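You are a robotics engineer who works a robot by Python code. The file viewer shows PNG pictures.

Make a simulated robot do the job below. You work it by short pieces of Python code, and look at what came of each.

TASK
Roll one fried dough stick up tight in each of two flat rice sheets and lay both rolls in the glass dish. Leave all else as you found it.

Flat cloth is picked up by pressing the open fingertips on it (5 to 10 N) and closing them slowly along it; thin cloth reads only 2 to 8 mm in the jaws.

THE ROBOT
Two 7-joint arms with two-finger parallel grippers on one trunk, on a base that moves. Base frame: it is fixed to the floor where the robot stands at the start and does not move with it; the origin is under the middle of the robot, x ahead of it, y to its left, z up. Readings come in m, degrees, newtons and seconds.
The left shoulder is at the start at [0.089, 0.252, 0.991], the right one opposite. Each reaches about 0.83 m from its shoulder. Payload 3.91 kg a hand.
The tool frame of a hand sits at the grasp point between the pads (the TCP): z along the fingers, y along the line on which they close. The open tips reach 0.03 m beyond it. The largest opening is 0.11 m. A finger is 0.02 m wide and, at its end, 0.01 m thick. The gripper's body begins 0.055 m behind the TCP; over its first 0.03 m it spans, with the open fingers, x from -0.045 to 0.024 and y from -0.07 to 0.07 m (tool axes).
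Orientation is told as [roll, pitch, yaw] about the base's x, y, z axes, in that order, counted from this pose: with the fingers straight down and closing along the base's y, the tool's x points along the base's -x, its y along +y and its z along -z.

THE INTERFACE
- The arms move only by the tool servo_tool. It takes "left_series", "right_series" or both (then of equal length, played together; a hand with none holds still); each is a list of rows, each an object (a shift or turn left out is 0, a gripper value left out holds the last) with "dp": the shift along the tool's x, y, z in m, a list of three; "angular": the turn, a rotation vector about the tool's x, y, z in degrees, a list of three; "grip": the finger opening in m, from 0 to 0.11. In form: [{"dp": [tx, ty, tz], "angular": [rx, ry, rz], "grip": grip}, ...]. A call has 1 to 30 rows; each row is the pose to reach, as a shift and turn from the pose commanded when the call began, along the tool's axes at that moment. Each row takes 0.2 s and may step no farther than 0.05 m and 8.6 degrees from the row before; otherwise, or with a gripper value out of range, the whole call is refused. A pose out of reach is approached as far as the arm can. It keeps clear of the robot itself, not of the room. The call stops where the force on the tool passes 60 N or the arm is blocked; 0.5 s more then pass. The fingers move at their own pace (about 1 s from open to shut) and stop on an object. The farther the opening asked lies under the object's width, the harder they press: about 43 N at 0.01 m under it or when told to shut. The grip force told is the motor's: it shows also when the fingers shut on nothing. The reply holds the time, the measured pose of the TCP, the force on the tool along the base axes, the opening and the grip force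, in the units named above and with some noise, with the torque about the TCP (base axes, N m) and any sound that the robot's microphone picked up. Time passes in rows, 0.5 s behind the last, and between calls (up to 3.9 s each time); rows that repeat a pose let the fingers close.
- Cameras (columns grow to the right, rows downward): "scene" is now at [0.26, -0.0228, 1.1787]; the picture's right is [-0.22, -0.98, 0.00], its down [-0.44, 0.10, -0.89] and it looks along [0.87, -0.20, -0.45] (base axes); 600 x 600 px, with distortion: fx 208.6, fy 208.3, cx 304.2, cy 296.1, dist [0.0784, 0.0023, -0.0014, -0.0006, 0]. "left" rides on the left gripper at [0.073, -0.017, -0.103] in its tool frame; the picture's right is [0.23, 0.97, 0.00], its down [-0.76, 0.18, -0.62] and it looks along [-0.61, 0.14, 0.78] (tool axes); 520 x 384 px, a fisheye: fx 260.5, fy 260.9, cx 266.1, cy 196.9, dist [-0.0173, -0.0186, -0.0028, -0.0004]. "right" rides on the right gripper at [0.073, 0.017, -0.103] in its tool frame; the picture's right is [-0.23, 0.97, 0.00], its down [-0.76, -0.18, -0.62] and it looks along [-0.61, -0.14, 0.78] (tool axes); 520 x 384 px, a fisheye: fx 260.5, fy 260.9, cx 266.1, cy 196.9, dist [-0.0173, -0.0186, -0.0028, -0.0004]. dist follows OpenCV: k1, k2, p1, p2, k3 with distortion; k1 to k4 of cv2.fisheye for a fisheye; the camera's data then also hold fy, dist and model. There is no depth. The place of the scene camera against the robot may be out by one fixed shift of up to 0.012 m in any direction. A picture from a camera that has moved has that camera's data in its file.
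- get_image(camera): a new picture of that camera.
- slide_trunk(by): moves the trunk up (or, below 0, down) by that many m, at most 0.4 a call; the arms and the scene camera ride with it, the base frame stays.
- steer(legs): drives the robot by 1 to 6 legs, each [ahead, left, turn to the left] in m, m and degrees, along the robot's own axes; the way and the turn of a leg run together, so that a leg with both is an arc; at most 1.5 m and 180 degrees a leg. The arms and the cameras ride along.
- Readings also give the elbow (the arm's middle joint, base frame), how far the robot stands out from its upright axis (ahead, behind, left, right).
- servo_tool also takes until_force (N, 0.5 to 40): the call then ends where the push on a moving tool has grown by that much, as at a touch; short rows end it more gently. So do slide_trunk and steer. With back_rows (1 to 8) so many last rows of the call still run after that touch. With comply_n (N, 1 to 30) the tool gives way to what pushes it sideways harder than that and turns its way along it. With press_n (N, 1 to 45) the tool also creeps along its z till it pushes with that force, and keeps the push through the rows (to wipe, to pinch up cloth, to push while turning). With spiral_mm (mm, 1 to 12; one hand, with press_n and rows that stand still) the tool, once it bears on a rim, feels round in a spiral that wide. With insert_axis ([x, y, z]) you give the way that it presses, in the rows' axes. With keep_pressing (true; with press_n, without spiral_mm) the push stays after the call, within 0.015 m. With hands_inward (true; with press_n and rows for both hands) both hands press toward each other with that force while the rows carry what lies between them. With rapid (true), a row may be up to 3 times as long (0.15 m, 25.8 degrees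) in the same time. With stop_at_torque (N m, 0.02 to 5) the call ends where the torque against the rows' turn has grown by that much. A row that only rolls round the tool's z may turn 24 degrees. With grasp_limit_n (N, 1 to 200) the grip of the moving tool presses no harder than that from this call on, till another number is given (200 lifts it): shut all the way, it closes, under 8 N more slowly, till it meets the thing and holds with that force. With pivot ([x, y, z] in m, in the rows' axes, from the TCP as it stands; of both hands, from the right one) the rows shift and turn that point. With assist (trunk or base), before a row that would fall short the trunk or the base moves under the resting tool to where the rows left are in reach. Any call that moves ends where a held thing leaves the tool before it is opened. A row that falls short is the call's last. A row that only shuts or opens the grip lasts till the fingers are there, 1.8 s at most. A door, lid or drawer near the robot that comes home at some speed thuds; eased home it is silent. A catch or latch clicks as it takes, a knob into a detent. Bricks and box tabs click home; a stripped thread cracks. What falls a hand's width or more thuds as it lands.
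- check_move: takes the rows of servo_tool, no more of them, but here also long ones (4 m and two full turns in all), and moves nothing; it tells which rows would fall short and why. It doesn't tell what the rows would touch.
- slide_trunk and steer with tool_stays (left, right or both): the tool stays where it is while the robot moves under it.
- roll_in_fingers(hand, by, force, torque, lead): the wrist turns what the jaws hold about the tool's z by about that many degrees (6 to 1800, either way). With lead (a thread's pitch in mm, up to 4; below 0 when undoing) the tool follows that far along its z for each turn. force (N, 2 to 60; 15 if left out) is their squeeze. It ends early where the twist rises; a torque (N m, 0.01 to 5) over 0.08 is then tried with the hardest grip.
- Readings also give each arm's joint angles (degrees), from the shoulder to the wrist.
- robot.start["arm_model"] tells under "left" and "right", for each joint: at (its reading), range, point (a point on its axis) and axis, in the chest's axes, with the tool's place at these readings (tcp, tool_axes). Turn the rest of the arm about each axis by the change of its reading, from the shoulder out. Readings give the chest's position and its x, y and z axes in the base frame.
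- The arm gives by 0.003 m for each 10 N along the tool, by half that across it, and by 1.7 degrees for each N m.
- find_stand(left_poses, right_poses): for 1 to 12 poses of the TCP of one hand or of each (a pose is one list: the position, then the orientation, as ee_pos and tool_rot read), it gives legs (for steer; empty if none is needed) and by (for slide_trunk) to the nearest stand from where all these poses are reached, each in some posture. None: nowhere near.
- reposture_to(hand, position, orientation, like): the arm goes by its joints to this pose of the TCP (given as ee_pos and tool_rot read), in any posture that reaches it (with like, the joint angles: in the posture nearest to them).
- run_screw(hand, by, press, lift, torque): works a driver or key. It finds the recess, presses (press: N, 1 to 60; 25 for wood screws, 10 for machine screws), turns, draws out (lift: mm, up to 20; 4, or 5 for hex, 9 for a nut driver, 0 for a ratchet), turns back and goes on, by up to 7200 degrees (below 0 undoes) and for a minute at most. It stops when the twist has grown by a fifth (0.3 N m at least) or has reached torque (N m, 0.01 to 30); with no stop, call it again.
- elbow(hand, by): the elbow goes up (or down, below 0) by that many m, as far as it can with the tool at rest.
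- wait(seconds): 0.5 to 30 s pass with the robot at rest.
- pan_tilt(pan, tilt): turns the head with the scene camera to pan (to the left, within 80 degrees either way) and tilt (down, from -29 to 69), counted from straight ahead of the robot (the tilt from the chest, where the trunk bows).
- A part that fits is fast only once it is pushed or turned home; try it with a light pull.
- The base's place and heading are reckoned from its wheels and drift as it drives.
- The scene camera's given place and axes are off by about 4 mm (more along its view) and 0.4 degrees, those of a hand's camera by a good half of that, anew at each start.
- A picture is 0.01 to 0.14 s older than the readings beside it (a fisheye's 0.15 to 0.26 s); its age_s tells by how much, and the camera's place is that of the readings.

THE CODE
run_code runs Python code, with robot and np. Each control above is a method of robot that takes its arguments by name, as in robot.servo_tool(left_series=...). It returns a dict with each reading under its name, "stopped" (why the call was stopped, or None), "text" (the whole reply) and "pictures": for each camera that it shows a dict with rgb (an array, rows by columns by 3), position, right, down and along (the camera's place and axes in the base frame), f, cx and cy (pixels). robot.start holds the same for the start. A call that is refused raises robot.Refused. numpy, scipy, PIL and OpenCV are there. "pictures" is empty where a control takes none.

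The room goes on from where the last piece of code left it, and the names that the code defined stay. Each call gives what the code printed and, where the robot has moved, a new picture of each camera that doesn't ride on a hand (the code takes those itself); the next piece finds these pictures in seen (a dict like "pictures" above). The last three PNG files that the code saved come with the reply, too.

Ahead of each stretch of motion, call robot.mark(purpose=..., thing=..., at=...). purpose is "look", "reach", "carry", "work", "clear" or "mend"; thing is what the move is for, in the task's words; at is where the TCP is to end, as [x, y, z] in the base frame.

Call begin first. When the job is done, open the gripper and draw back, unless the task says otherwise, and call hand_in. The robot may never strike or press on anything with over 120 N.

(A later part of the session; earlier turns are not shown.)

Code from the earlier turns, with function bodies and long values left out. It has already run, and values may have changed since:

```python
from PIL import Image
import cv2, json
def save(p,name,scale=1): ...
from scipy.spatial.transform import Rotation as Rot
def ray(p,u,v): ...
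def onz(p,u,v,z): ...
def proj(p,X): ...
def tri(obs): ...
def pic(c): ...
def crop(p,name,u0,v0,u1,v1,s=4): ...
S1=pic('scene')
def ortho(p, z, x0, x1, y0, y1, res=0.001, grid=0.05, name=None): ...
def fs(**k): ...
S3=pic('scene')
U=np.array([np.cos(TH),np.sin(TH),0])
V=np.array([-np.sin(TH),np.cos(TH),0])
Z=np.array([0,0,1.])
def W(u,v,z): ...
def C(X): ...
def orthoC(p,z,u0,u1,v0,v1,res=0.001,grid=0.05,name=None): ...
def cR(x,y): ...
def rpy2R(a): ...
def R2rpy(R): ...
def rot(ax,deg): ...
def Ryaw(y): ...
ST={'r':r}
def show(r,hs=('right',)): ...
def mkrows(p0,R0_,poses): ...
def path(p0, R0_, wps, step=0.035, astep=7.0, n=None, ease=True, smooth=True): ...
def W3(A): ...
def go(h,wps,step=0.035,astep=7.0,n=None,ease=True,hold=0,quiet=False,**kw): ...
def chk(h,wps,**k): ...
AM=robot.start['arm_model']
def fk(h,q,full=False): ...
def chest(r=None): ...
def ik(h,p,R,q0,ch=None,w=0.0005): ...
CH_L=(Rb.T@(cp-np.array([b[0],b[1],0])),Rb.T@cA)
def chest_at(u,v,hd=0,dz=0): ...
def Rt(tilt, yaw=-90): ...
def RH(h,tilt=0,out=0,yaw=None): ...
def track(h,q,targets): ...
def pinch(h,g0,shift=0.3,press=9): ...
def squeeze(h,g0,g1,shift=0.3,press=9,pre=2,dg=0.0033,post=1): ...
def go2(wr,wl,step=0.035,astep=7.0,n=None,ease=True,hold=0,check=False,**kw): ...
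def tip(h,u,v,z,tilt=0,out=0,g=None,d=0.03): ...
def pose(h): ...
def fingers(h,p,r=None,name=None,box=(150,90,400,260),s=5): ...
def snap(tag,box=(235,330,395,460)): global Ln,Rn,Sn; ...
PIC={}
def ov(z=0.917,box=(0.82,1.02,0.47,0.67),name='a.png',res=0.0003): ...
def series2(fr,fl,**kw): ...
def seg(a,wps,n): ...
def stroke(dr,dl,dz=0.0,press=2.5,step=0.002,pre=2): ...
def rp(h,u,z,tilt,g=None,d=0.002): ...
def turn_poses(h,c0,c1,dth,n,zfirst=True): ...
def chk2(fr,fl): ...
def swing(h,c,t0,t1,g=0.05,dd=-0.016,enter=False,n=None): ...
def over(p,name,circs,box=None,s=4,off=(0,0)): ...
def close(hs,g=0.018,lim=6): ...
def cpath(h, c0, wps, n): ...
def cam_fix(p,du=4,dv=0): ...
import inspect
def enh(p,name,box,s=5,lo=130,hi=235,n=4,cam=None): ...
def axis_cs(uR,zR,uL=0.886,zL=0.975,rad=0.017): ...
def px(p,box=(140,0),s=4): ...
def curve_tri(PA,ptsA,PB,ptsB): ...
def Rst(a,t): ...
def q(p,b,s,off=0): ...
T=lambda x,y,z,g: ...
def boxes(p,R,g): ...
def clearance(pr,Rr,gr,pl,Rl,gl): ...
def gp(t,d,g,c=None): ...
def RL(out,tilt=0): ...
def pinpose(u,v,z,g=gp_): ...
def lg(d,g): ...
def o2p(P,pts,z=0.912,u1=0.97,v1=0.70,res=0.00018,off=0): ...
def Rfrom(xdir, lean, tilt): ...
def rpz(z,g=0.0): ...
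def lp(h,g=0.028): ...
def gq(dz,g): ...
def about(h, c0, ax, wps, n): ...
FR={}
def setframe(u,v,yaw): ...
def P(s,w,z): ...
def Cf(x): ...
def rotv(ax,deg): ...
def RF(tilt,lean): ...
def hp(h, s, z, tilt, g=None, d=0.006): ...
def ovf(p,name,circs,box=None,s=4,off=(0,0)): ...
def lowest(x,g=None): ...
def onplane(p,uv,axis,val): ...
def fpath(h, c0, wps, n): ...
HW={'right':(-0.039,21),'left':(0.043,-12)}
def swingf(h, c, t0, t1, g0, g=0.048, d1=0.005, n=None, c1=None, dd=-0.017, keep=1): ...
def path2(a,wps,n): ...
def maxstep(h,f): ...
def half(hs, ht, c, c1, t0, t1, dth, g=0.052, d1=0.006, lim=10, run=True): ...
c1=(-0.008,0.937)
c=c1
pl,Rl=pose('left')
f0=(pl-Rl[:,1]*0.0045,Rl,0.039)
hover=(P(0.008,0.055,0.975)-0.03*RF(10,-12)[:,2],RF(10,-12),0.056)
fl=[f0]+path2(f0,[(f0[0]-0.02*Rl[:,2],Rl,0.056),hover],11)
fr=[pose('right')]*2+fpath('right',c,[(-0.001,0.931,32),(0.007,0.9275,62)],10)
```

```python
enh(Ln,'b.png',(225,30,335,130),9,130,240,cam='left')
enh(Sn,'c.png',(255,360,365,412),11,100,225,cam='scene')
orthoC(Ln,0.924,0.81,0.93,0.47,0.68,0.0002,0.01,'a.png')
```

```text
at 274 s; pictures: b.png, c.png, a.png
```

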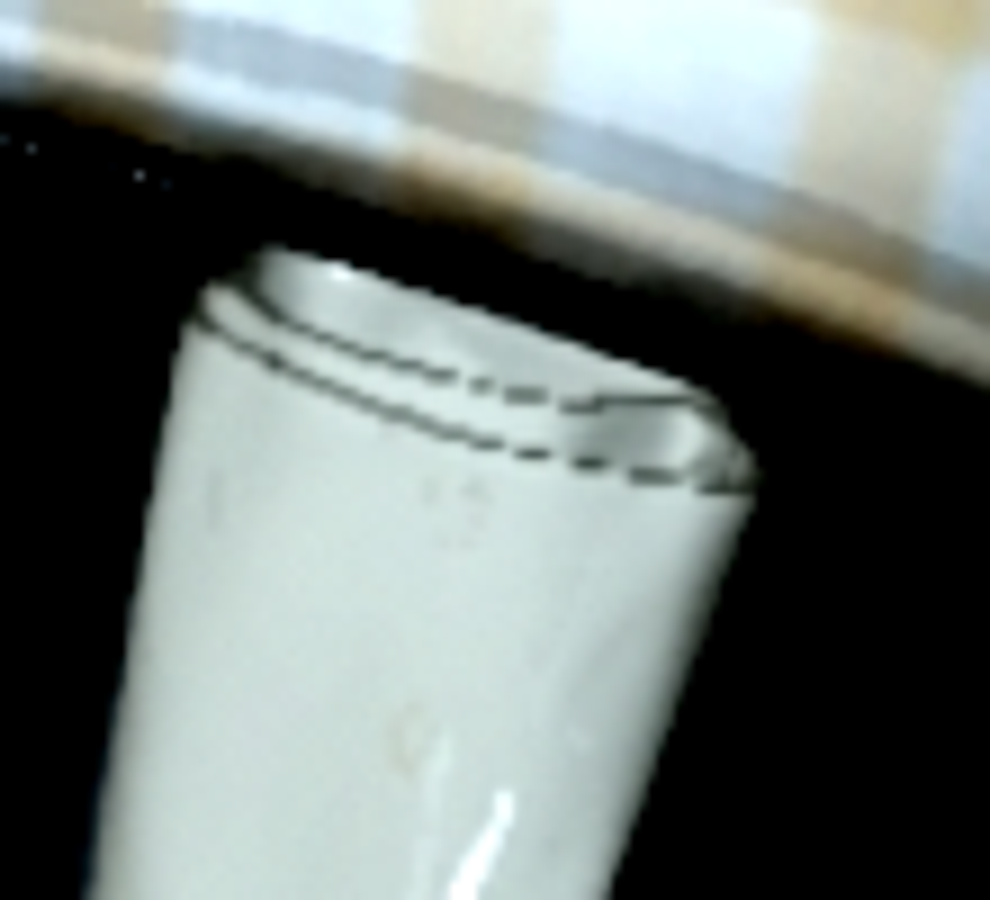

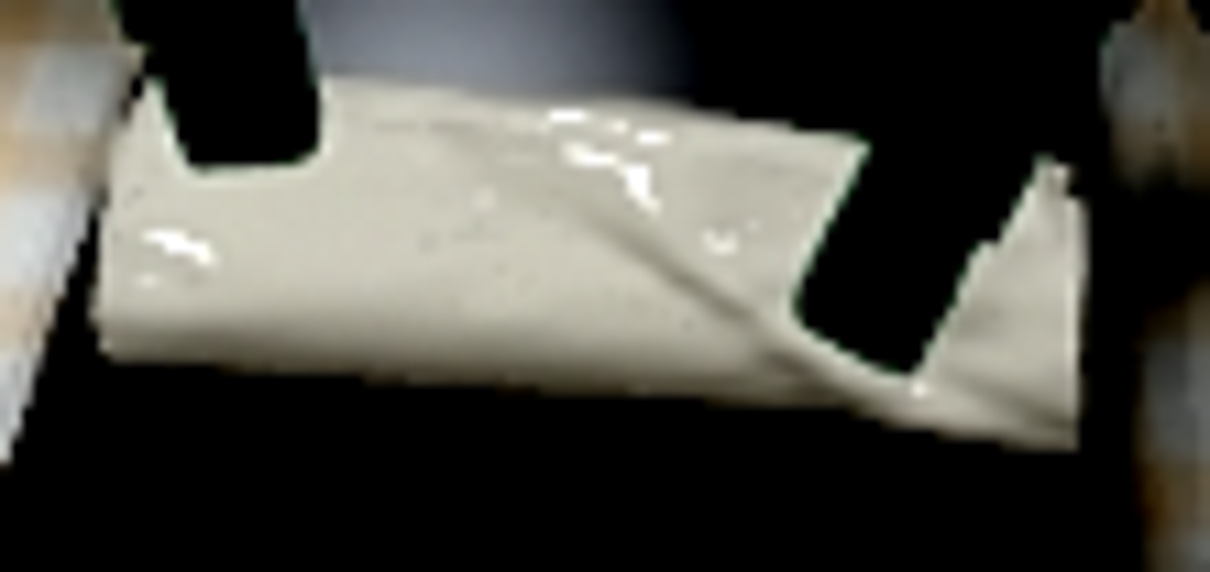

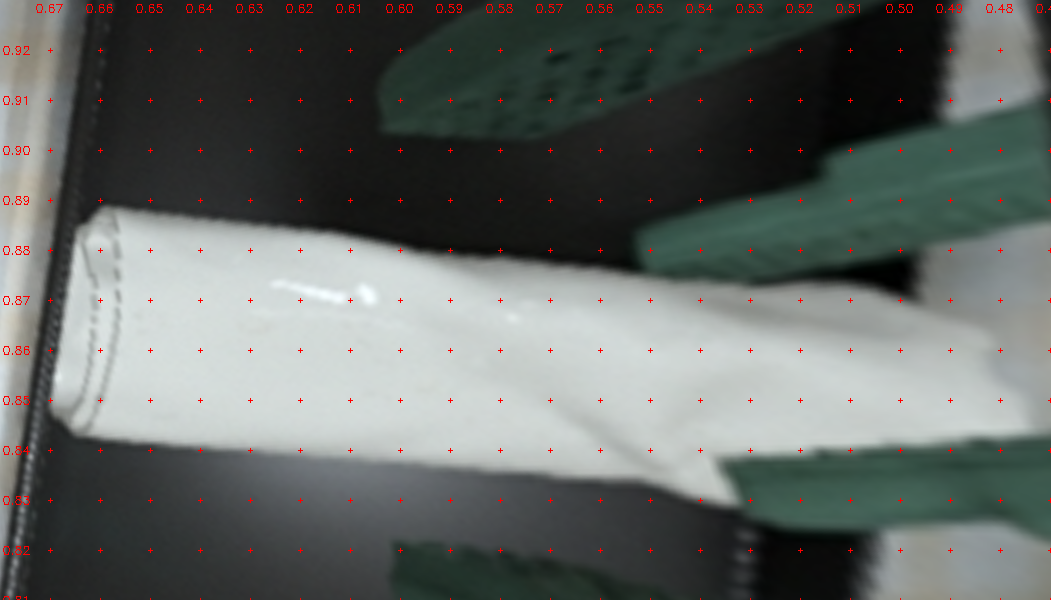

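```python
print(list(PIC.keys()))
S0=robot.start['pictures']['scene']
Sx=PIC['c2_21'][2]
im=np.mean([pic('scene')['rgb'].astype(float) for _ in range(3)],0)
crop(Sx,'a.png',375,255,495,320,10)
uv=proj(S0,np.array([W(1.16,0.215,0.93)]))[0];print(uv)
x,y=int(uv[0]),int(uv[1]);crop(S0,'b.png',x-45,y-25,x+45,y+25,13);print(x-45,y-25)
print(C(S0['position']),C(Sx['position']))
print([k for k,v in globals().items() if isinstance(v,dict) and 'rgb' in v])
```

```text
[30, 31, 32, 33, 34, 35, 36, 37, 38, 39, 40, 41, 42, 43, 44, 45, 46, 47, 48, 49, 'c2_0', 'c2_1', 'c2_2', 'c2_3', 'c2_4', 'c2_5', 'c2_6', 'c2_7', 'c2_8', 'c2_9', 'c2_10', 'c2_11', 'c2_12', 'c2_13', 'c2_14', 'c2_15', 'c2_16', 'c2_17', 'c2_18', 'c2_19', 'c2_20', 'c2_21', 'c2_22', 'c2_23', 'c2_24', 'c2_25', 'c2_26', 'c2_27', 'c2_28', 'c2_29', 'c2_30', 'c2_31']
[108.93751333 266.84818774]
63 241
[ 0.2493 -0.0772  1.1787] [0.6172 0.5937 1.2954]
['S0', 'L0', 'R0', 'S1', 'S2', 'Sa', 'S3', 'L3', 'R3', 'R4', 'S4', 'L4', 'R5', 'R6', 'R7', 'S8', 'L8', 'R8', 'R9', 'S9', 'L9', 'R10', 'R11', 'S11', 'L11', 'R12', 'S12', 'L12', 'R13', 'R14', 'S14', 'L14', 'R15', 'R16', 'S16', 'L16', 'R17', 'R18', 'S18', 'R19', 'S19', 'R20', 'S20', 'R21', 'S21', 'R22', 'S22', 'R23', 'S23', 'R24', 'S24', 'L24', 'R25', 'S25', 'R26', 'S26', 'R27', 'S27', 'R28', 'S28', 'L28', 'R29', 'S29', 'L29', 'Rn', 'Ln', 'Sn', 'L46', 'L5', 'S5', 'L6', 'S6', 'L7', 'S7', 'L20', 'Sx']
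at 274 s; pictures: a.png, b.png
```

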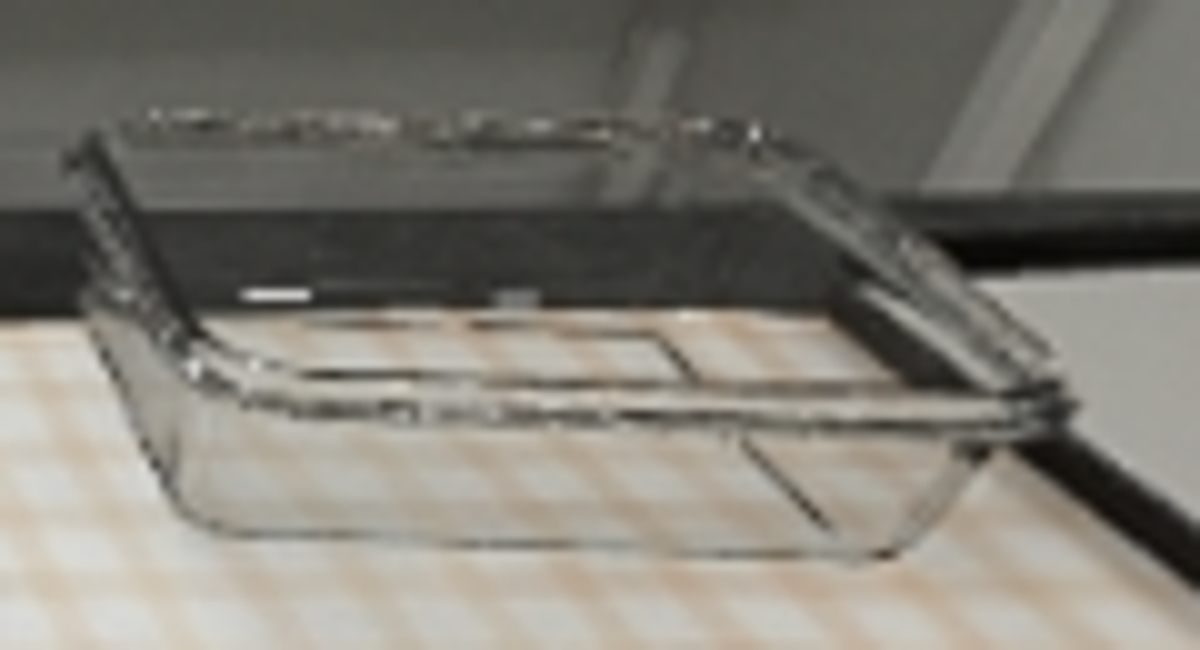

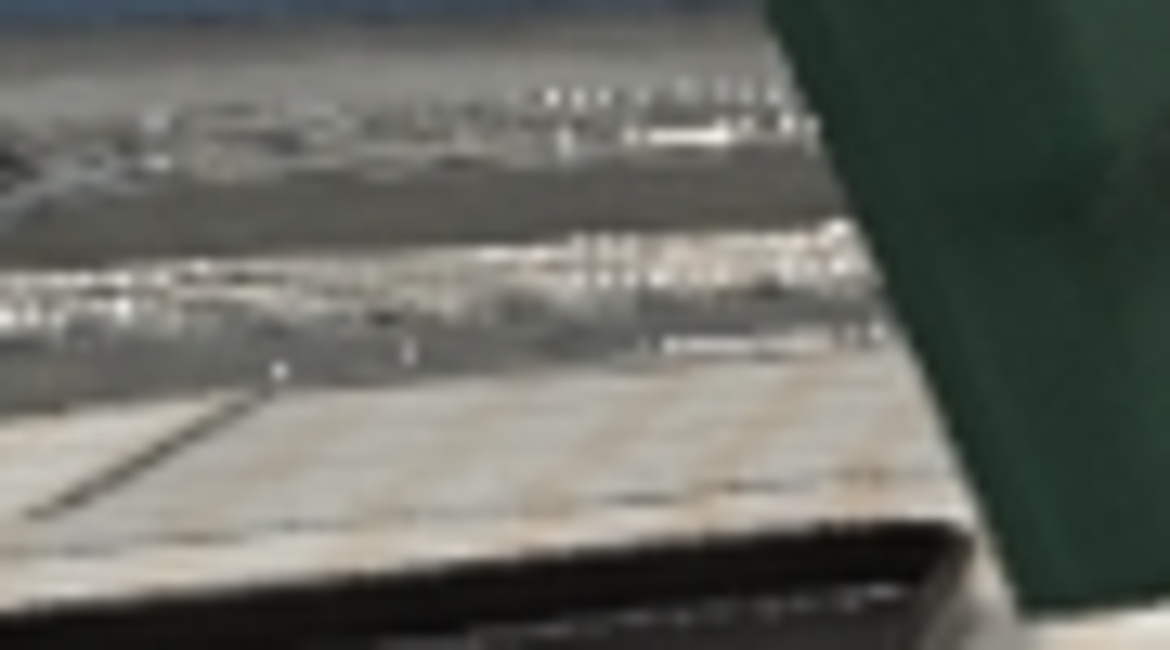

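```python
def s2(p): return (p[0]/10+375-0.5,p[1]/10+255-0.5)
for nm,pt in [('floor near left',(200,528)),('floor near right',(885,555)),('floor near mid',(540,545)),('floor far right',(660,335)),('floor right near',(830,530)),('floor left far',(85,310))]:
    print(nm,C(onz(Sx,*s2(pt),0.903)))
for z in (0.945,0.955,0.965):
    print(z,[C(onz(Sx,*s2(pt),z)).round(3).tolist() for pt in [(75,150),(185,365),(300,420),(1000,440),(1075,405),(790,140),(700,120),(170,115)]])
for nm in ['S1','S2','Sa','S3','S8','S9','S16']:
    p=globals()[nm];print(nm,C(p['position']),proj(p,np.array([W(1.16,0.215,0.93)]))[0].round())
```

```text
floor near left [1.1153 0.3185 0.903 ]
floor near right [1.1022 0.1325 0.903 ]
floor near mid [1.1069 0.2245 0.903 ]
floor far right [1.2194 0.1316 0.903 ]
floor right near [1.1138 0.1404 0.903 ]
floor left far [1.2384 0.3136 0.903 ]
0.945 [[1.277, 0.314, 0.945], [1.141, 0.324, 0.945], [1.112, 0.302, 0.945], [1.1, 0.122, 0.945], [1.117, 0.092, 0.945], [1.277, 0.075, 0.945], [1.293, 0.096, 0.945], [1.303, 0.273, 0.945]]
0.955 [[1.259, 0.322, 0.955], [1.126, 0.332, 0.955], [1.098, 0.31, 0.955], [1.087, 0.135, 0.955], [1.103, 0.106, 0.955], [1.258, 0.09, 0.955], [1.274, 0.11, 0.955], [1.284, 0.282, 0.955]]
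0.965 [[1.24, 0.33, 0.965], [1.111, 0.34, 0.965], [1.084, 0.319, 0.965], [1.073, 0.149, 0.965], [1.088, 0.121, 0.965], [1.239, 0.104, 0.965], [1.254, 0.124, 0.965], [1.264, 0.291, 0.965]]
S1 [0.2508 0.0064 1.1787] [340. 252.]
S2 [0.198  0.0339 1.1331] [630. 101.]
Sa [ 0.22   -0.0474  1.2848] [198. 248.]
S3 [ 0.4809 -0.0547  1.2849] [229. 269.]
S8 [0.6196 0.5937 1.2876] [427. 290.]
S9 [0.6208 0.5936 1.2838] [428. 289.]
S16 [0.6209 0.5936 1.2837] [428. 289.]
at 274 s; pictures: none, as the robot has not moved
```

```python
def rrect(uc,vc,a,b,r,z,yaw=0):
    pts=[]
    for (sx,sy,a0) in [(1,1,0),(-1,1,90),(-1,-1,180),(1,-1,270)]:
        for t in np.radians(np.linspace(a0,a0+90,8)): pts.append((sx*(a-r)+r*np.cos(t),sy*(b-r)+r*np.sin(t)))
    pts=np.array(pts+pts[:1]);c_,s_=np.cos(np.radians(yaw)),np.sin(np.radians(yaw))
    out=[]
    for i in range(len(pts)-1):
        for t in np.linspace(0,1,6)[:-1]:
            x,y=pts[i]+(pts[i+1]-pts[i])*t;out.append(W(uc+c_*x-s_*y,vc+s_*x+c_*y,z))
    return np.array(out)
def ovl(p,name,curves,pad=14,W_=1200):
    uv=[proj(p,c_) for c_,_ in curves];A=np.vstack(uv)
    box=(int(A[:,0].min()-pad),int(A[:,1].min()-pad),int(A[:,0].max()+pad),int(A[:,1].max()+pad));s=max(2,W_//(box[2]-box[0]))
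    im=np.array(Image.fromarray(p['rgb']).crop(box).resize(((box[2]-box[0])*s,(box[3]-box[1])*s),Image.BICUBIC))
    for u_,(c_,col) in zip(uv,curves): cv2.polylines(im,[((u_+0.5-np.array(box[:2]))*s).astype(np.int32)],True,col,1)
    Image.fromarray(im).save(name)
D=[(rrect(1.170,0.222,0.064,0.098,0.015,0.903,-3.5),(0,0,255)),(rrect(1.178,0.222,0.093,0.122,0.025,0.960,-3.5),(255,0,0))]
ovl(Sx,'a.png',D);ovl(S3,'b.png',D);ovl(S1,'c.png',D)
```

```text
at 274 s; pictures: a.png, b.png, c.png
```

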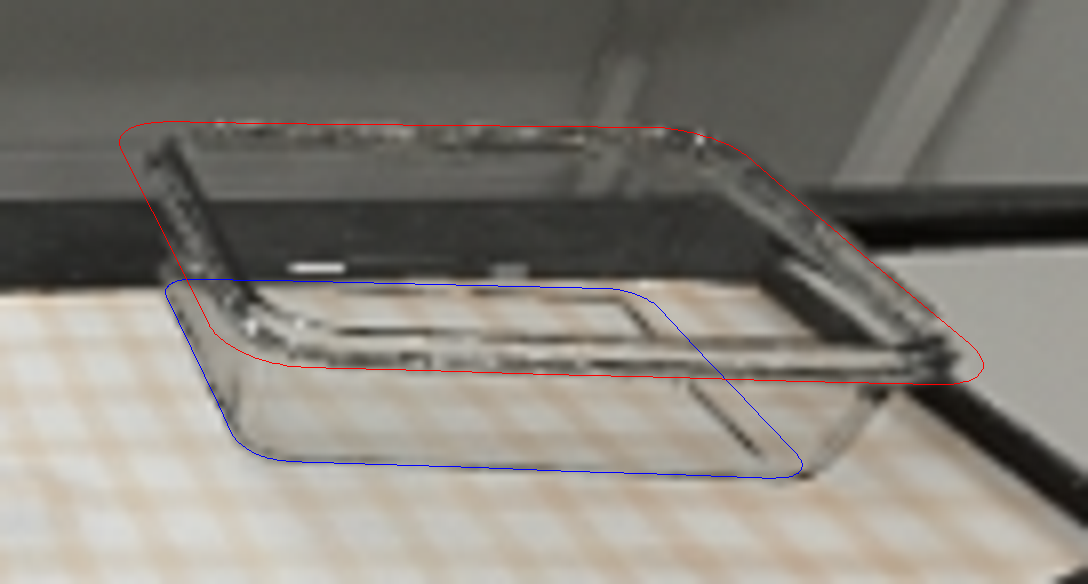

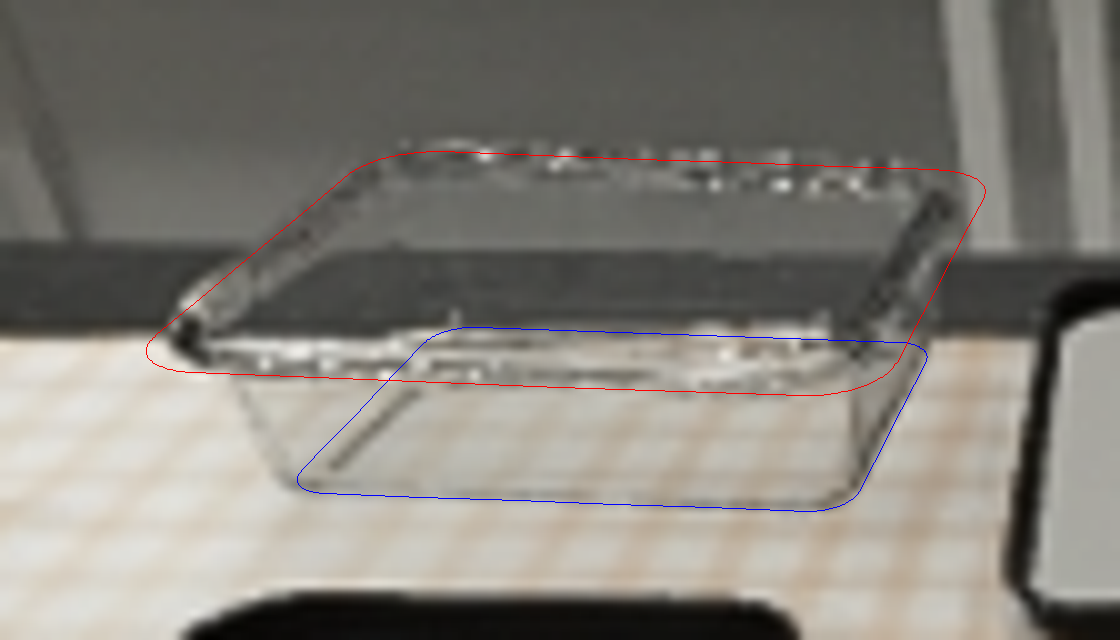

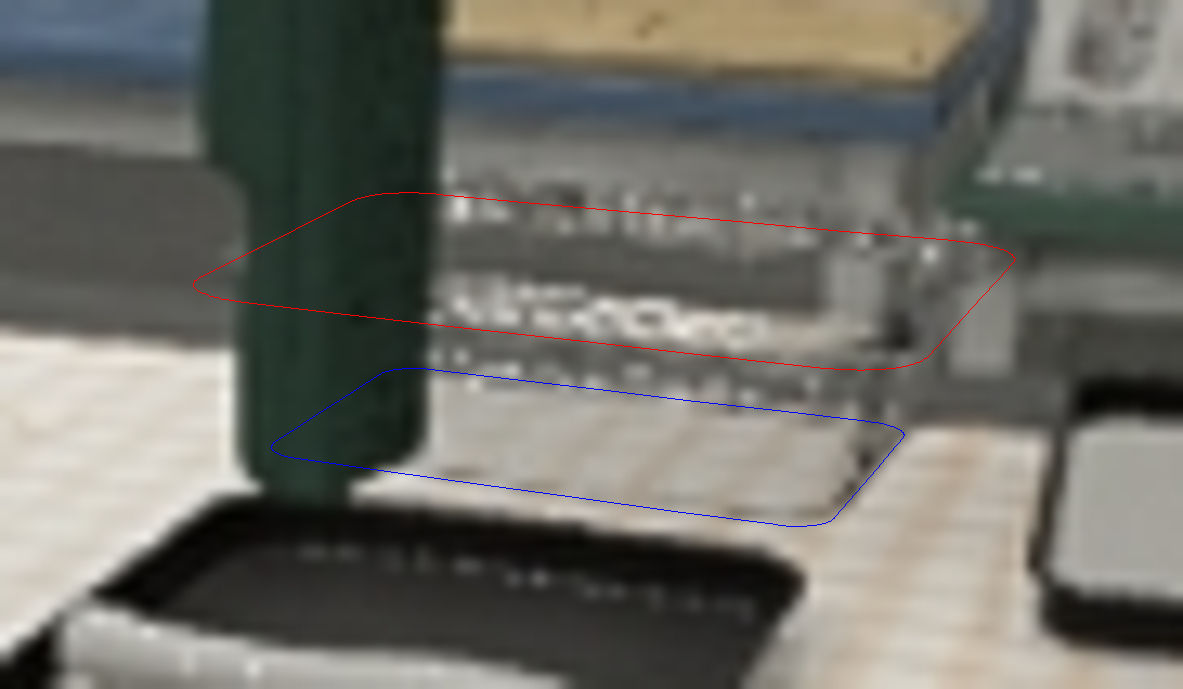

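```python
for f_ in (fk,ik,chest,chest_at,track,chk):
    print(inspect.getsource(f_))
def R2rpy(R):
    return np.degrees(Rot.from_matrix(R@np.diag([-1,1,-1])).as_euler('xyz'))
r=ST['r'];print(R2rpy(rpy2R(r['left_tool_rot'])),r['left_tool_rot']);print(r['text'])
def Rd(tilt,lean,yaw=-90): return rotv(Z,-3.5)@rot(V,tilt)@rot(U,lean)@Ryaw(yaw)
for h in ('left','right'):
  for yaw in (-90,90):
    for tilt in (-12,-22):
        R=Rd(tilt,0,yaw);p=W(1.152,0.221,0.925)+R[:,2]*(0.008-0.03)
        ps=[[*p,*R2rpy(R)],[*(p+0.07*Z),*R2rpy(R)]]
        o=robot.find_stand(**{h+'_poses':[[float(x) for x in q_] for q_ in ps]})
        print(h,yaw,tilt,o['text'][:200])
```

```text
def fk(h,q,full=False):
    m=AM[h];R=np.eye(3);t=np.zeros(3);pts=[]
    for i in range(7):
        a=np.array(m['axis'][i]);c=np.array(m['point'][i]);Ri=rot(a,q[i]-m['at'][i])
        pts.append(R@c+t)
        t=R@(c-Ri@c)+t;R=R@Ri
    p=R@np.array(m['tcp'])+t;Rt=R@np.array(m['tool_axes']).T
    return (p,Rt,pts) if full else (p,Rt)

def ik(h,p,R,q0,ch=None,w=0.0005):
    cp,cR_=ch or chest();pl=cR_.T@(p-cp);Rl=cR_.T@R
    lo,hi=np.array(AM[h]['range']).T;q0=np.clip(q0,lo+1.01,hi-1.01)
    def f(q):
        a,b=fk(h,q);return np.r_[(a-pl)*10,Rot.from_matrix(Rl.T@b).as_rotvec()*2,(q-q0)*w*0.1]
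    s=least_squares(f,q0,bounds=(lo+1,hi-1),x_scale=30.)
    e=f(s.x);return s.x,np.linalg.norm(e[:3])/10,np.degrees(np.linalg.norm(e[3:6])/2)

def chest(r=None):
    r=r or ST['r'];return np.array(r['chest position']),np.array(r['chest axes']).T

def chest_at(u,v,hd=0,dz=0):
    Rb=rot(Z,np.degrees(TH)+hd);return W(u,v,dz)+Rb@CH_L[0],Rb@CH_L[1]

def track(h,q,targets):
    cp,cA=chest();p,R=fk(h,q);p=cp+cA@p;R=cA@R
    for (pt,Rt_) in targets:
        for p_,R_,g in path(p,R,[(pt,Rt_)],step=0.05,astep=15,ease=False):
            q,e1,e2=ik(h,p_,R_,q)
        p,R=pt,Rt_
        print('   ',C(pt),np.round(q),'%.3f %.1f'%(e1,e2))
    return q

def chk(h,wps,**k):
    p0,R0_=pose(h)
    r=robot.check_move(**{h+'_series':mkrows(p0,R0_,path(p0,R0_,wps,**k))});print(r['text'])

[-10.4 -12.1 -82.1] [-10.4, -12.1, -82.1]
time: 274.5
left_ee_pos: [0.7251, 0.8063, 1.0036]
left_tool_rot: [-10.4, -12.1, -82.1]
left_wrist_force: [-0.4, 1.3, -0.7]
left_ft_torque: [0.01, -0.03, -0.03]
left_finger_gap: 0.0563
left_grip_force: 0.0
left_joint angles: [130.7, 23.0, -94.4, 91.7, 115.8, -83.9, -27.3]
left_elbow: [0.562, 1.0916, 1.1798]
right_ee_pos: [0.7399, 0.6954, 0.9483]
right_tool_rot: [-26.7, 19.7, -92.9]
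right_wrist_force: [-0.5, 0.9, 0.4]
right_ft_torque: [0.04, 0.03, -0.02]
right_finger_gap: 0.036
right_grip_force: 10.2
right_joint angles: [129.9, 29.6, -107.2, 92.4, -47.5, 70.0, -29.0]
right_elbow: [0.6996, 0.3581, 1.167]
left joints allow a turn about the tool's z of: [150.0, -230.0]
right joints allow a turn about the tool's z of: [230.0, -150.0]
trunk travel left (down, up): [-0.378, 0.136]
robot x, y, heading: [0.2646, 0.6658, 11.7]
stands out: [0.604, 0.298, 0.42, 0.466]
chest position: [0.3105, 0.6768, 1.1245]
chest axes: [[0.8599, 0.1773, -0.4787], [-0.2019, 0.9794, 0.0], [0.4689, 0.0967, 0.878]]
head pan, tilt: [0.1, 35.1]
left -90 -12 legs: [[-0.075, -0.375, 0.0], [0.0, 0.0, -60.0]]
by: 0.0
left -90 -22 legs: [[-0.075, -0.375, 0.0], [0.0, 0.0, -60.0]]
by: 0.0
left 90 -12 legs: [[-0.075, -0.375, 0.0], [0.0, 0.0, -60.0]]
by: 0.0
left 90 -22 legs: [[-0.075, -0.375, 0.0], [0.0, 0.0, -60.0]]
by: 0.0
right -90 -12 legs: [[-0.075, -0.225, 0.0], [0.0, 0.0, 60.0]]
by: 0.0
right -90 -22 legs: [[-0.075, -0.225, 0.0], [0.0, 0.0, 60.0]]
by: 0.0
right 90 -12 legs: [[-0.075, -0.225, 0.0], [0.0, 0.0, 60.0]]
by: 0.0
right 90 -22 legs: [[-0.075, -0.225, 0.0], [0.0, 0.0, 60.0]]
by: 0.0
at 274 s; pictures: scene
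```

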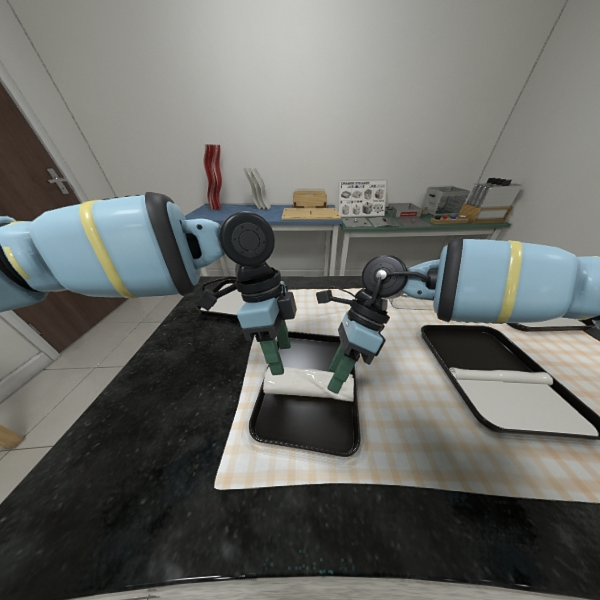

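```python
r=ST['r'];bx=np.array(r['robot x, y, heading']);Rb=rot(Z,bx[2]);cp,cA=chest()
print('old',np.round(CH_L[0],3),np.round(CH_L[1][:,0],3))
CH_L=(Rb.T@(cp-np.r_[bx[:2],0]),Rb.T@cA);print('now',np.round(CH_L[0],3),np.round(CH_L[1][:,0],3))
print(AM['left']['range']);print('shoulder',C(cp+cA@fk('left',r['left_joint angles'],True)[2][1]))
ql=np.array(r['left_joint angles']);qr=np.array(r['right_joint angles'])
for (u,v,hd) in [(0.42,0.0,0),(0.40,0.0,-15),(0.40,0.02,-25),(0.38,0.06,-35),(0.36,0.12,-45)]:
    ch=chest_at(u,v,hd)
    for tilt in (-10,-20):
        out=[]
        for dz in (0.075,0):
            R=Rd(tilt,0);p=W(1.152,0.221,0.925+dz)+R[:,2]*(0.008-0.03)
            q_,e1,e2=ik('left',p,R,ql if dz else q_,ch);out.append((np.round(q_).astype(int).tolist(),round(e1,3),round(e2,1)))
        print((u,v,hd),tilt,out)
    R=Ryaw(-87);q_,e1,e2=ik('right',W(0.764,-0.297,0.942),R,qr,ch);print('    right',np.round(q_),round(e1,3),round(e2,1))
```

```text
old [ 0.055 -0.003  1.114] [ 0.87  -0.001 -0.492]
now [4.700e-02 1.000e-03 1.124e+00] [ 0.878 -0.001 -0.479]
[[-66.0, 170.0], [-23.0, 147.0], [-147.0, 147.0], [2.0, 144.0], [-164.0, 164.0], [-115.0, 115.0], [-172.0, 172.0]]
shoulder [0.4665 0.8477 1.1149]
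(0.42, 0.0, 0) -10 [([130, 9, -104, 25, 103, -85, -78], np.float64(0.0), np.float64(0.0)), ([124, 12, -105, 32, 102, -78, -74], np.float64(0.0), np.float64(0.0))]
(0.42, 0.0, 0) -20 [([132, 22, -104, 52, 96, -73, -63], np.float64(0.0), np.float64(0.0)), ([126, 23, -106, 55, 93, -66, -60], np.float64(0.0), np.float64(0.0))]
    right [ 140.   73. -110.  139.  -85.   86.  -29.] 0.0 0.0
(0.4, 0.0, -15) -10 [([135, 40, -105, 56, 98, -85, -64], np.float64(0.0), np.float64(0.0)), ([128, 42, -106, 59, 96, -77, -62], np.float64(0.0), np.float64(0.0))]
(0.4, 0.0, -15) -20 [([136, 48, -105, 70, 90, -76, -56], np.float64(0.0), np.float64(0.0)), ([129, 49, -107, 73, 87, -68, -53], np.float64(0.0), np.float64(0.0))]
    right [ 142.   45. -115.  121.  -79.   75.  -37.] 0.0 0.0
(0.4, 0.02, -25) -10 [([138, 58, -104, 71, 93, -87, -57], np.float64(0.0), np.float64(0.0)), ([131, 59, -106, 73, 92, -78, -55], np.float64(0.0), np.float64(0.0))]
(0.4, 0.02, -25) -20 [([138, 64, -103, 83, 85, -80, -50], np.float64(0.0), np.float64(0.0)), ([131, 65, -105, 85, 82, -71, -47], np.float64(0.0), np.float64(0.0))]
    right [ 141.   32. -114.  110.  -76.   73.  -46.] 0.0 0.0
(0.38, 0.06, -35) -10 [([139, 69, -102, 75, 89, -91, -54], np.float64(0.0), np.float64(0.0)), ([132, 71, -105, 77, 89, -81, -52], np.float64(0.0), np.float64(0.0))]
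(0.38, 0.06, -35) -20 [([138, 75, -99, 86, 81, -84, -48], np.float64(0.0), np.float64(0.0)), ([131, 76, -103, 88, 79, -74, -45], np.float64(0.0), np.float64(0.0))]
    right [ 137.   19. -113.   92.  -72.   74.  -62.] 0.0 0.0
(0.36, 0.12, -45) -10 [([139, 78, -98, 77, 85, -94, -50], np.float64(0.0), np.float64(0.0)), ([132, 79, -102, 79, 86, -83, -48], np.float64(0.0), np.float64(0.0))]
(0.36, 0.12, -45) -20 [([136, 83, -95, 88, 77, -88, -45], np.float64(0.0), np.float64(0.0)), ([130, 85, -100, 90, 76, -77, -42], np.float64(0.0), np.float64(0.0))]
    right [ 133.    4. -112.   66.  -68.   78.  -81.] 0.0 0.0
at 274 s; pictures: none, as the robot has not moved
```

```python
pr,Rr=pose('right');pl,Rl=pose('left')
f0=(pr-Rr[:,1]*0.004,Rr,0.048)
fr=[f0]+path(f0[0],Rr,[(f0[0]-0.03*Rr[:,2]+0.005*Z,Rr,0.05),(W(0.825,0.40,1.04),Ryaw(-72.5),0.044)],n=11)
Rc=RF(0,0)
def cg(z,g): return (P(0.0,0.004,z)-0.03*Rc[:,2],Rc,g)
fl=[(pl,Rl,0.058)]*4+path(pl,Rl,[cg(0.962,0.058)],n=8)
print(min(clearance(*x,*y) for x,y in zip(fr,fl)),maxstep('right',fr));chk2(fr,fl)
robot.mark(purpose='reach',thing='first roll',at=fl[-1][0].tolist())
series2(fr,fl)
snap('c2_32',box=(215,325,375,455))
orthoC(Ln,0.924,0.81,0.93,0.47,0.68,0.0002,0.01,'a.png')
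```

```text
(np.float64(0.0241), 2, 0) [0.019 6.068]
every row is in reach
t 277.3 stop=None
 right uvz [0.8248 0.4029 1.0409] rot [-0.1, -0.4, -60.5] F(uvz) [ 0.1 -0.9 -0.5] T [-0.04  0.02 -0.03] gap 0.0445 gf 0.0 q [152.8, 43.7, -109.8, 117.2, -66.6, 84.1, -40.1]
 left uvz [0.8598 0.5759 0.9934] rot [-0.1, -0.1, -83.8] F(uvz) [-0.1 -0.7 -1. ] T [-0.01 -0.02 -0.02] gap 0.0581 gf 0.1 q [136.6, 10.4, -99.7, 93.5, 107.5, -82.8, -14.9]
  | left joints allow a turn about the tool's z of: [160.0, -210.0]
  | right joints allow a turn about the tool's z of: [220.0, -130.0]
at 277 s; pictures: scene, b.png, c.png, a.png
```

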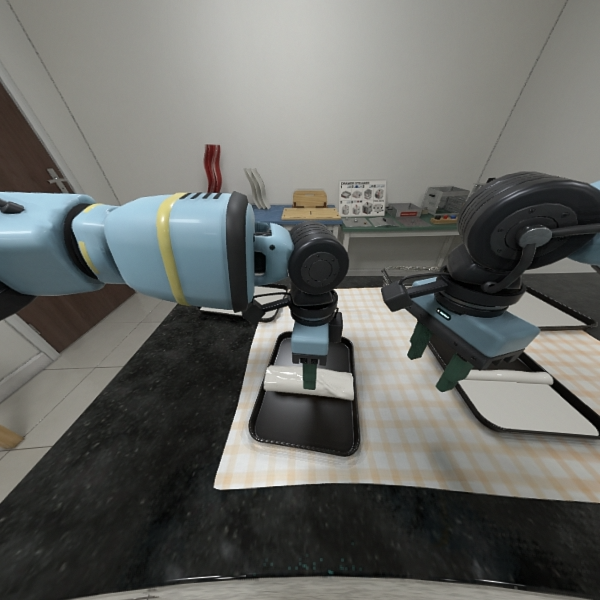

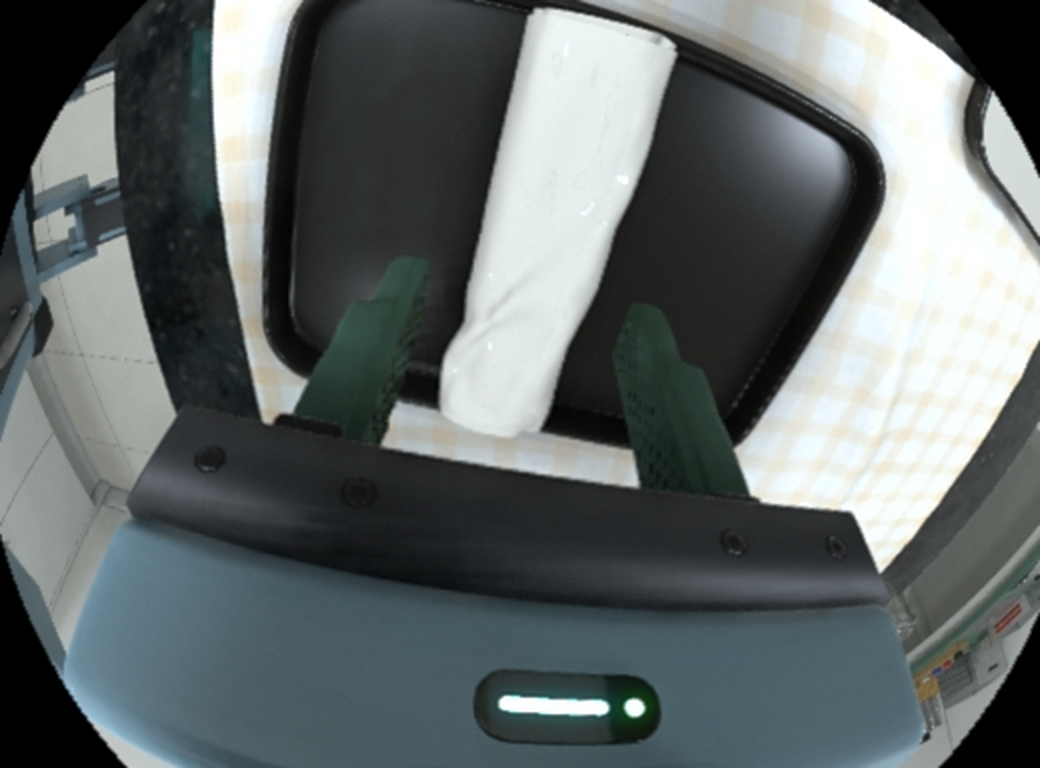

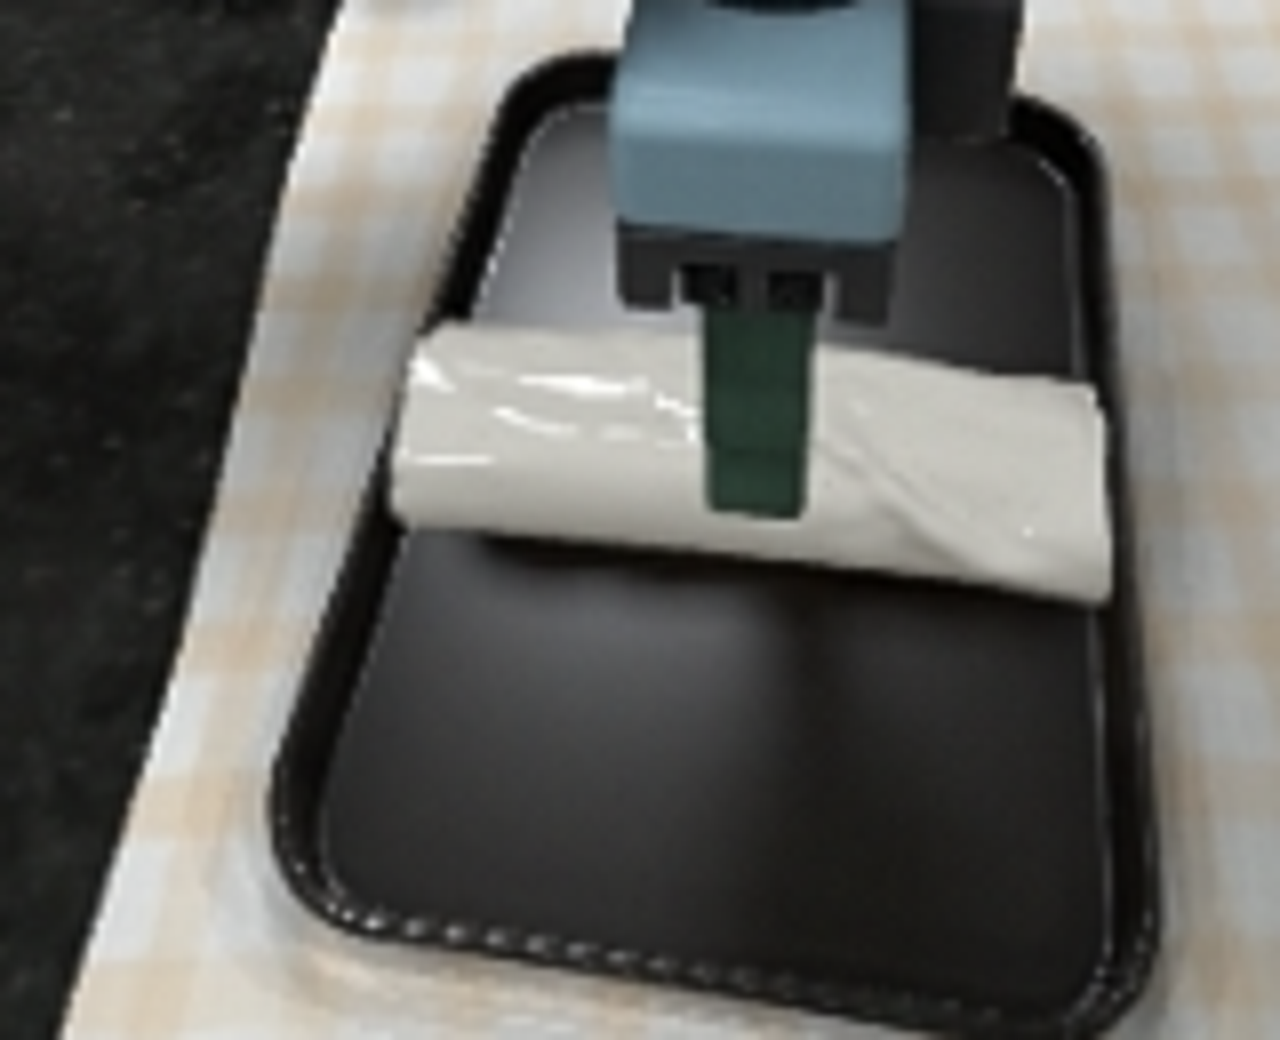

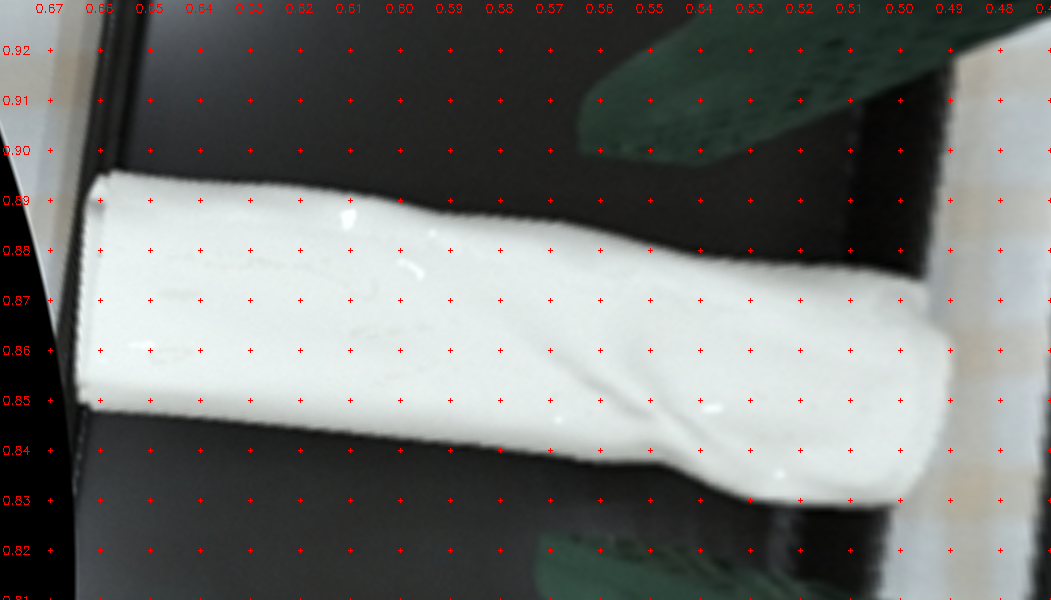

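```python
snap('k0')
show(ST['r'],('right','left'))
save(Sn,'a.png',2)
print(HW,FR)
```

```text
t 277.3 stop=None
 right uvz [0.8248 0.4029 1.0409] rot [-0.1, -0.4, -60.5] F(uvz) [ 0.1 -0.9 -0.5] T [-0.04  0.02 -0.03] gap 0.0445 gf 0.0 q [152.8, 43.7, -109.8, 117.2, -66.6, 84.1, -40.1]
 left uvz [0.8598 0.5759 0.9934] rot [-0.1, -0.1, -83.8] F(uvz) [-0.1 -0.7 -1. ] T [-0.01 -0.02 -0.02] gap 0.0581 gf 0.1 q [136.6, 10.4, -99.7, 93.5, 107.5, -82.8, -14.9]
  | left joints allow a turn about the tool's z of: [160.0, -210.0]
  | right joints allow a turn about the tool's z of: [220.0, -130.0]
{'right': (-0.039, 21), 'left': (0.043, -12)} {'o': array([0.71948856, 0.74179863, 0.        ]), 'f': array([0.99415096, 0.10799936, 0.        ]), 'a': array([-0.10799936,  0.99415096,  0.        ])}
at 277 s; pictures: b.png, c.png, a.png
```

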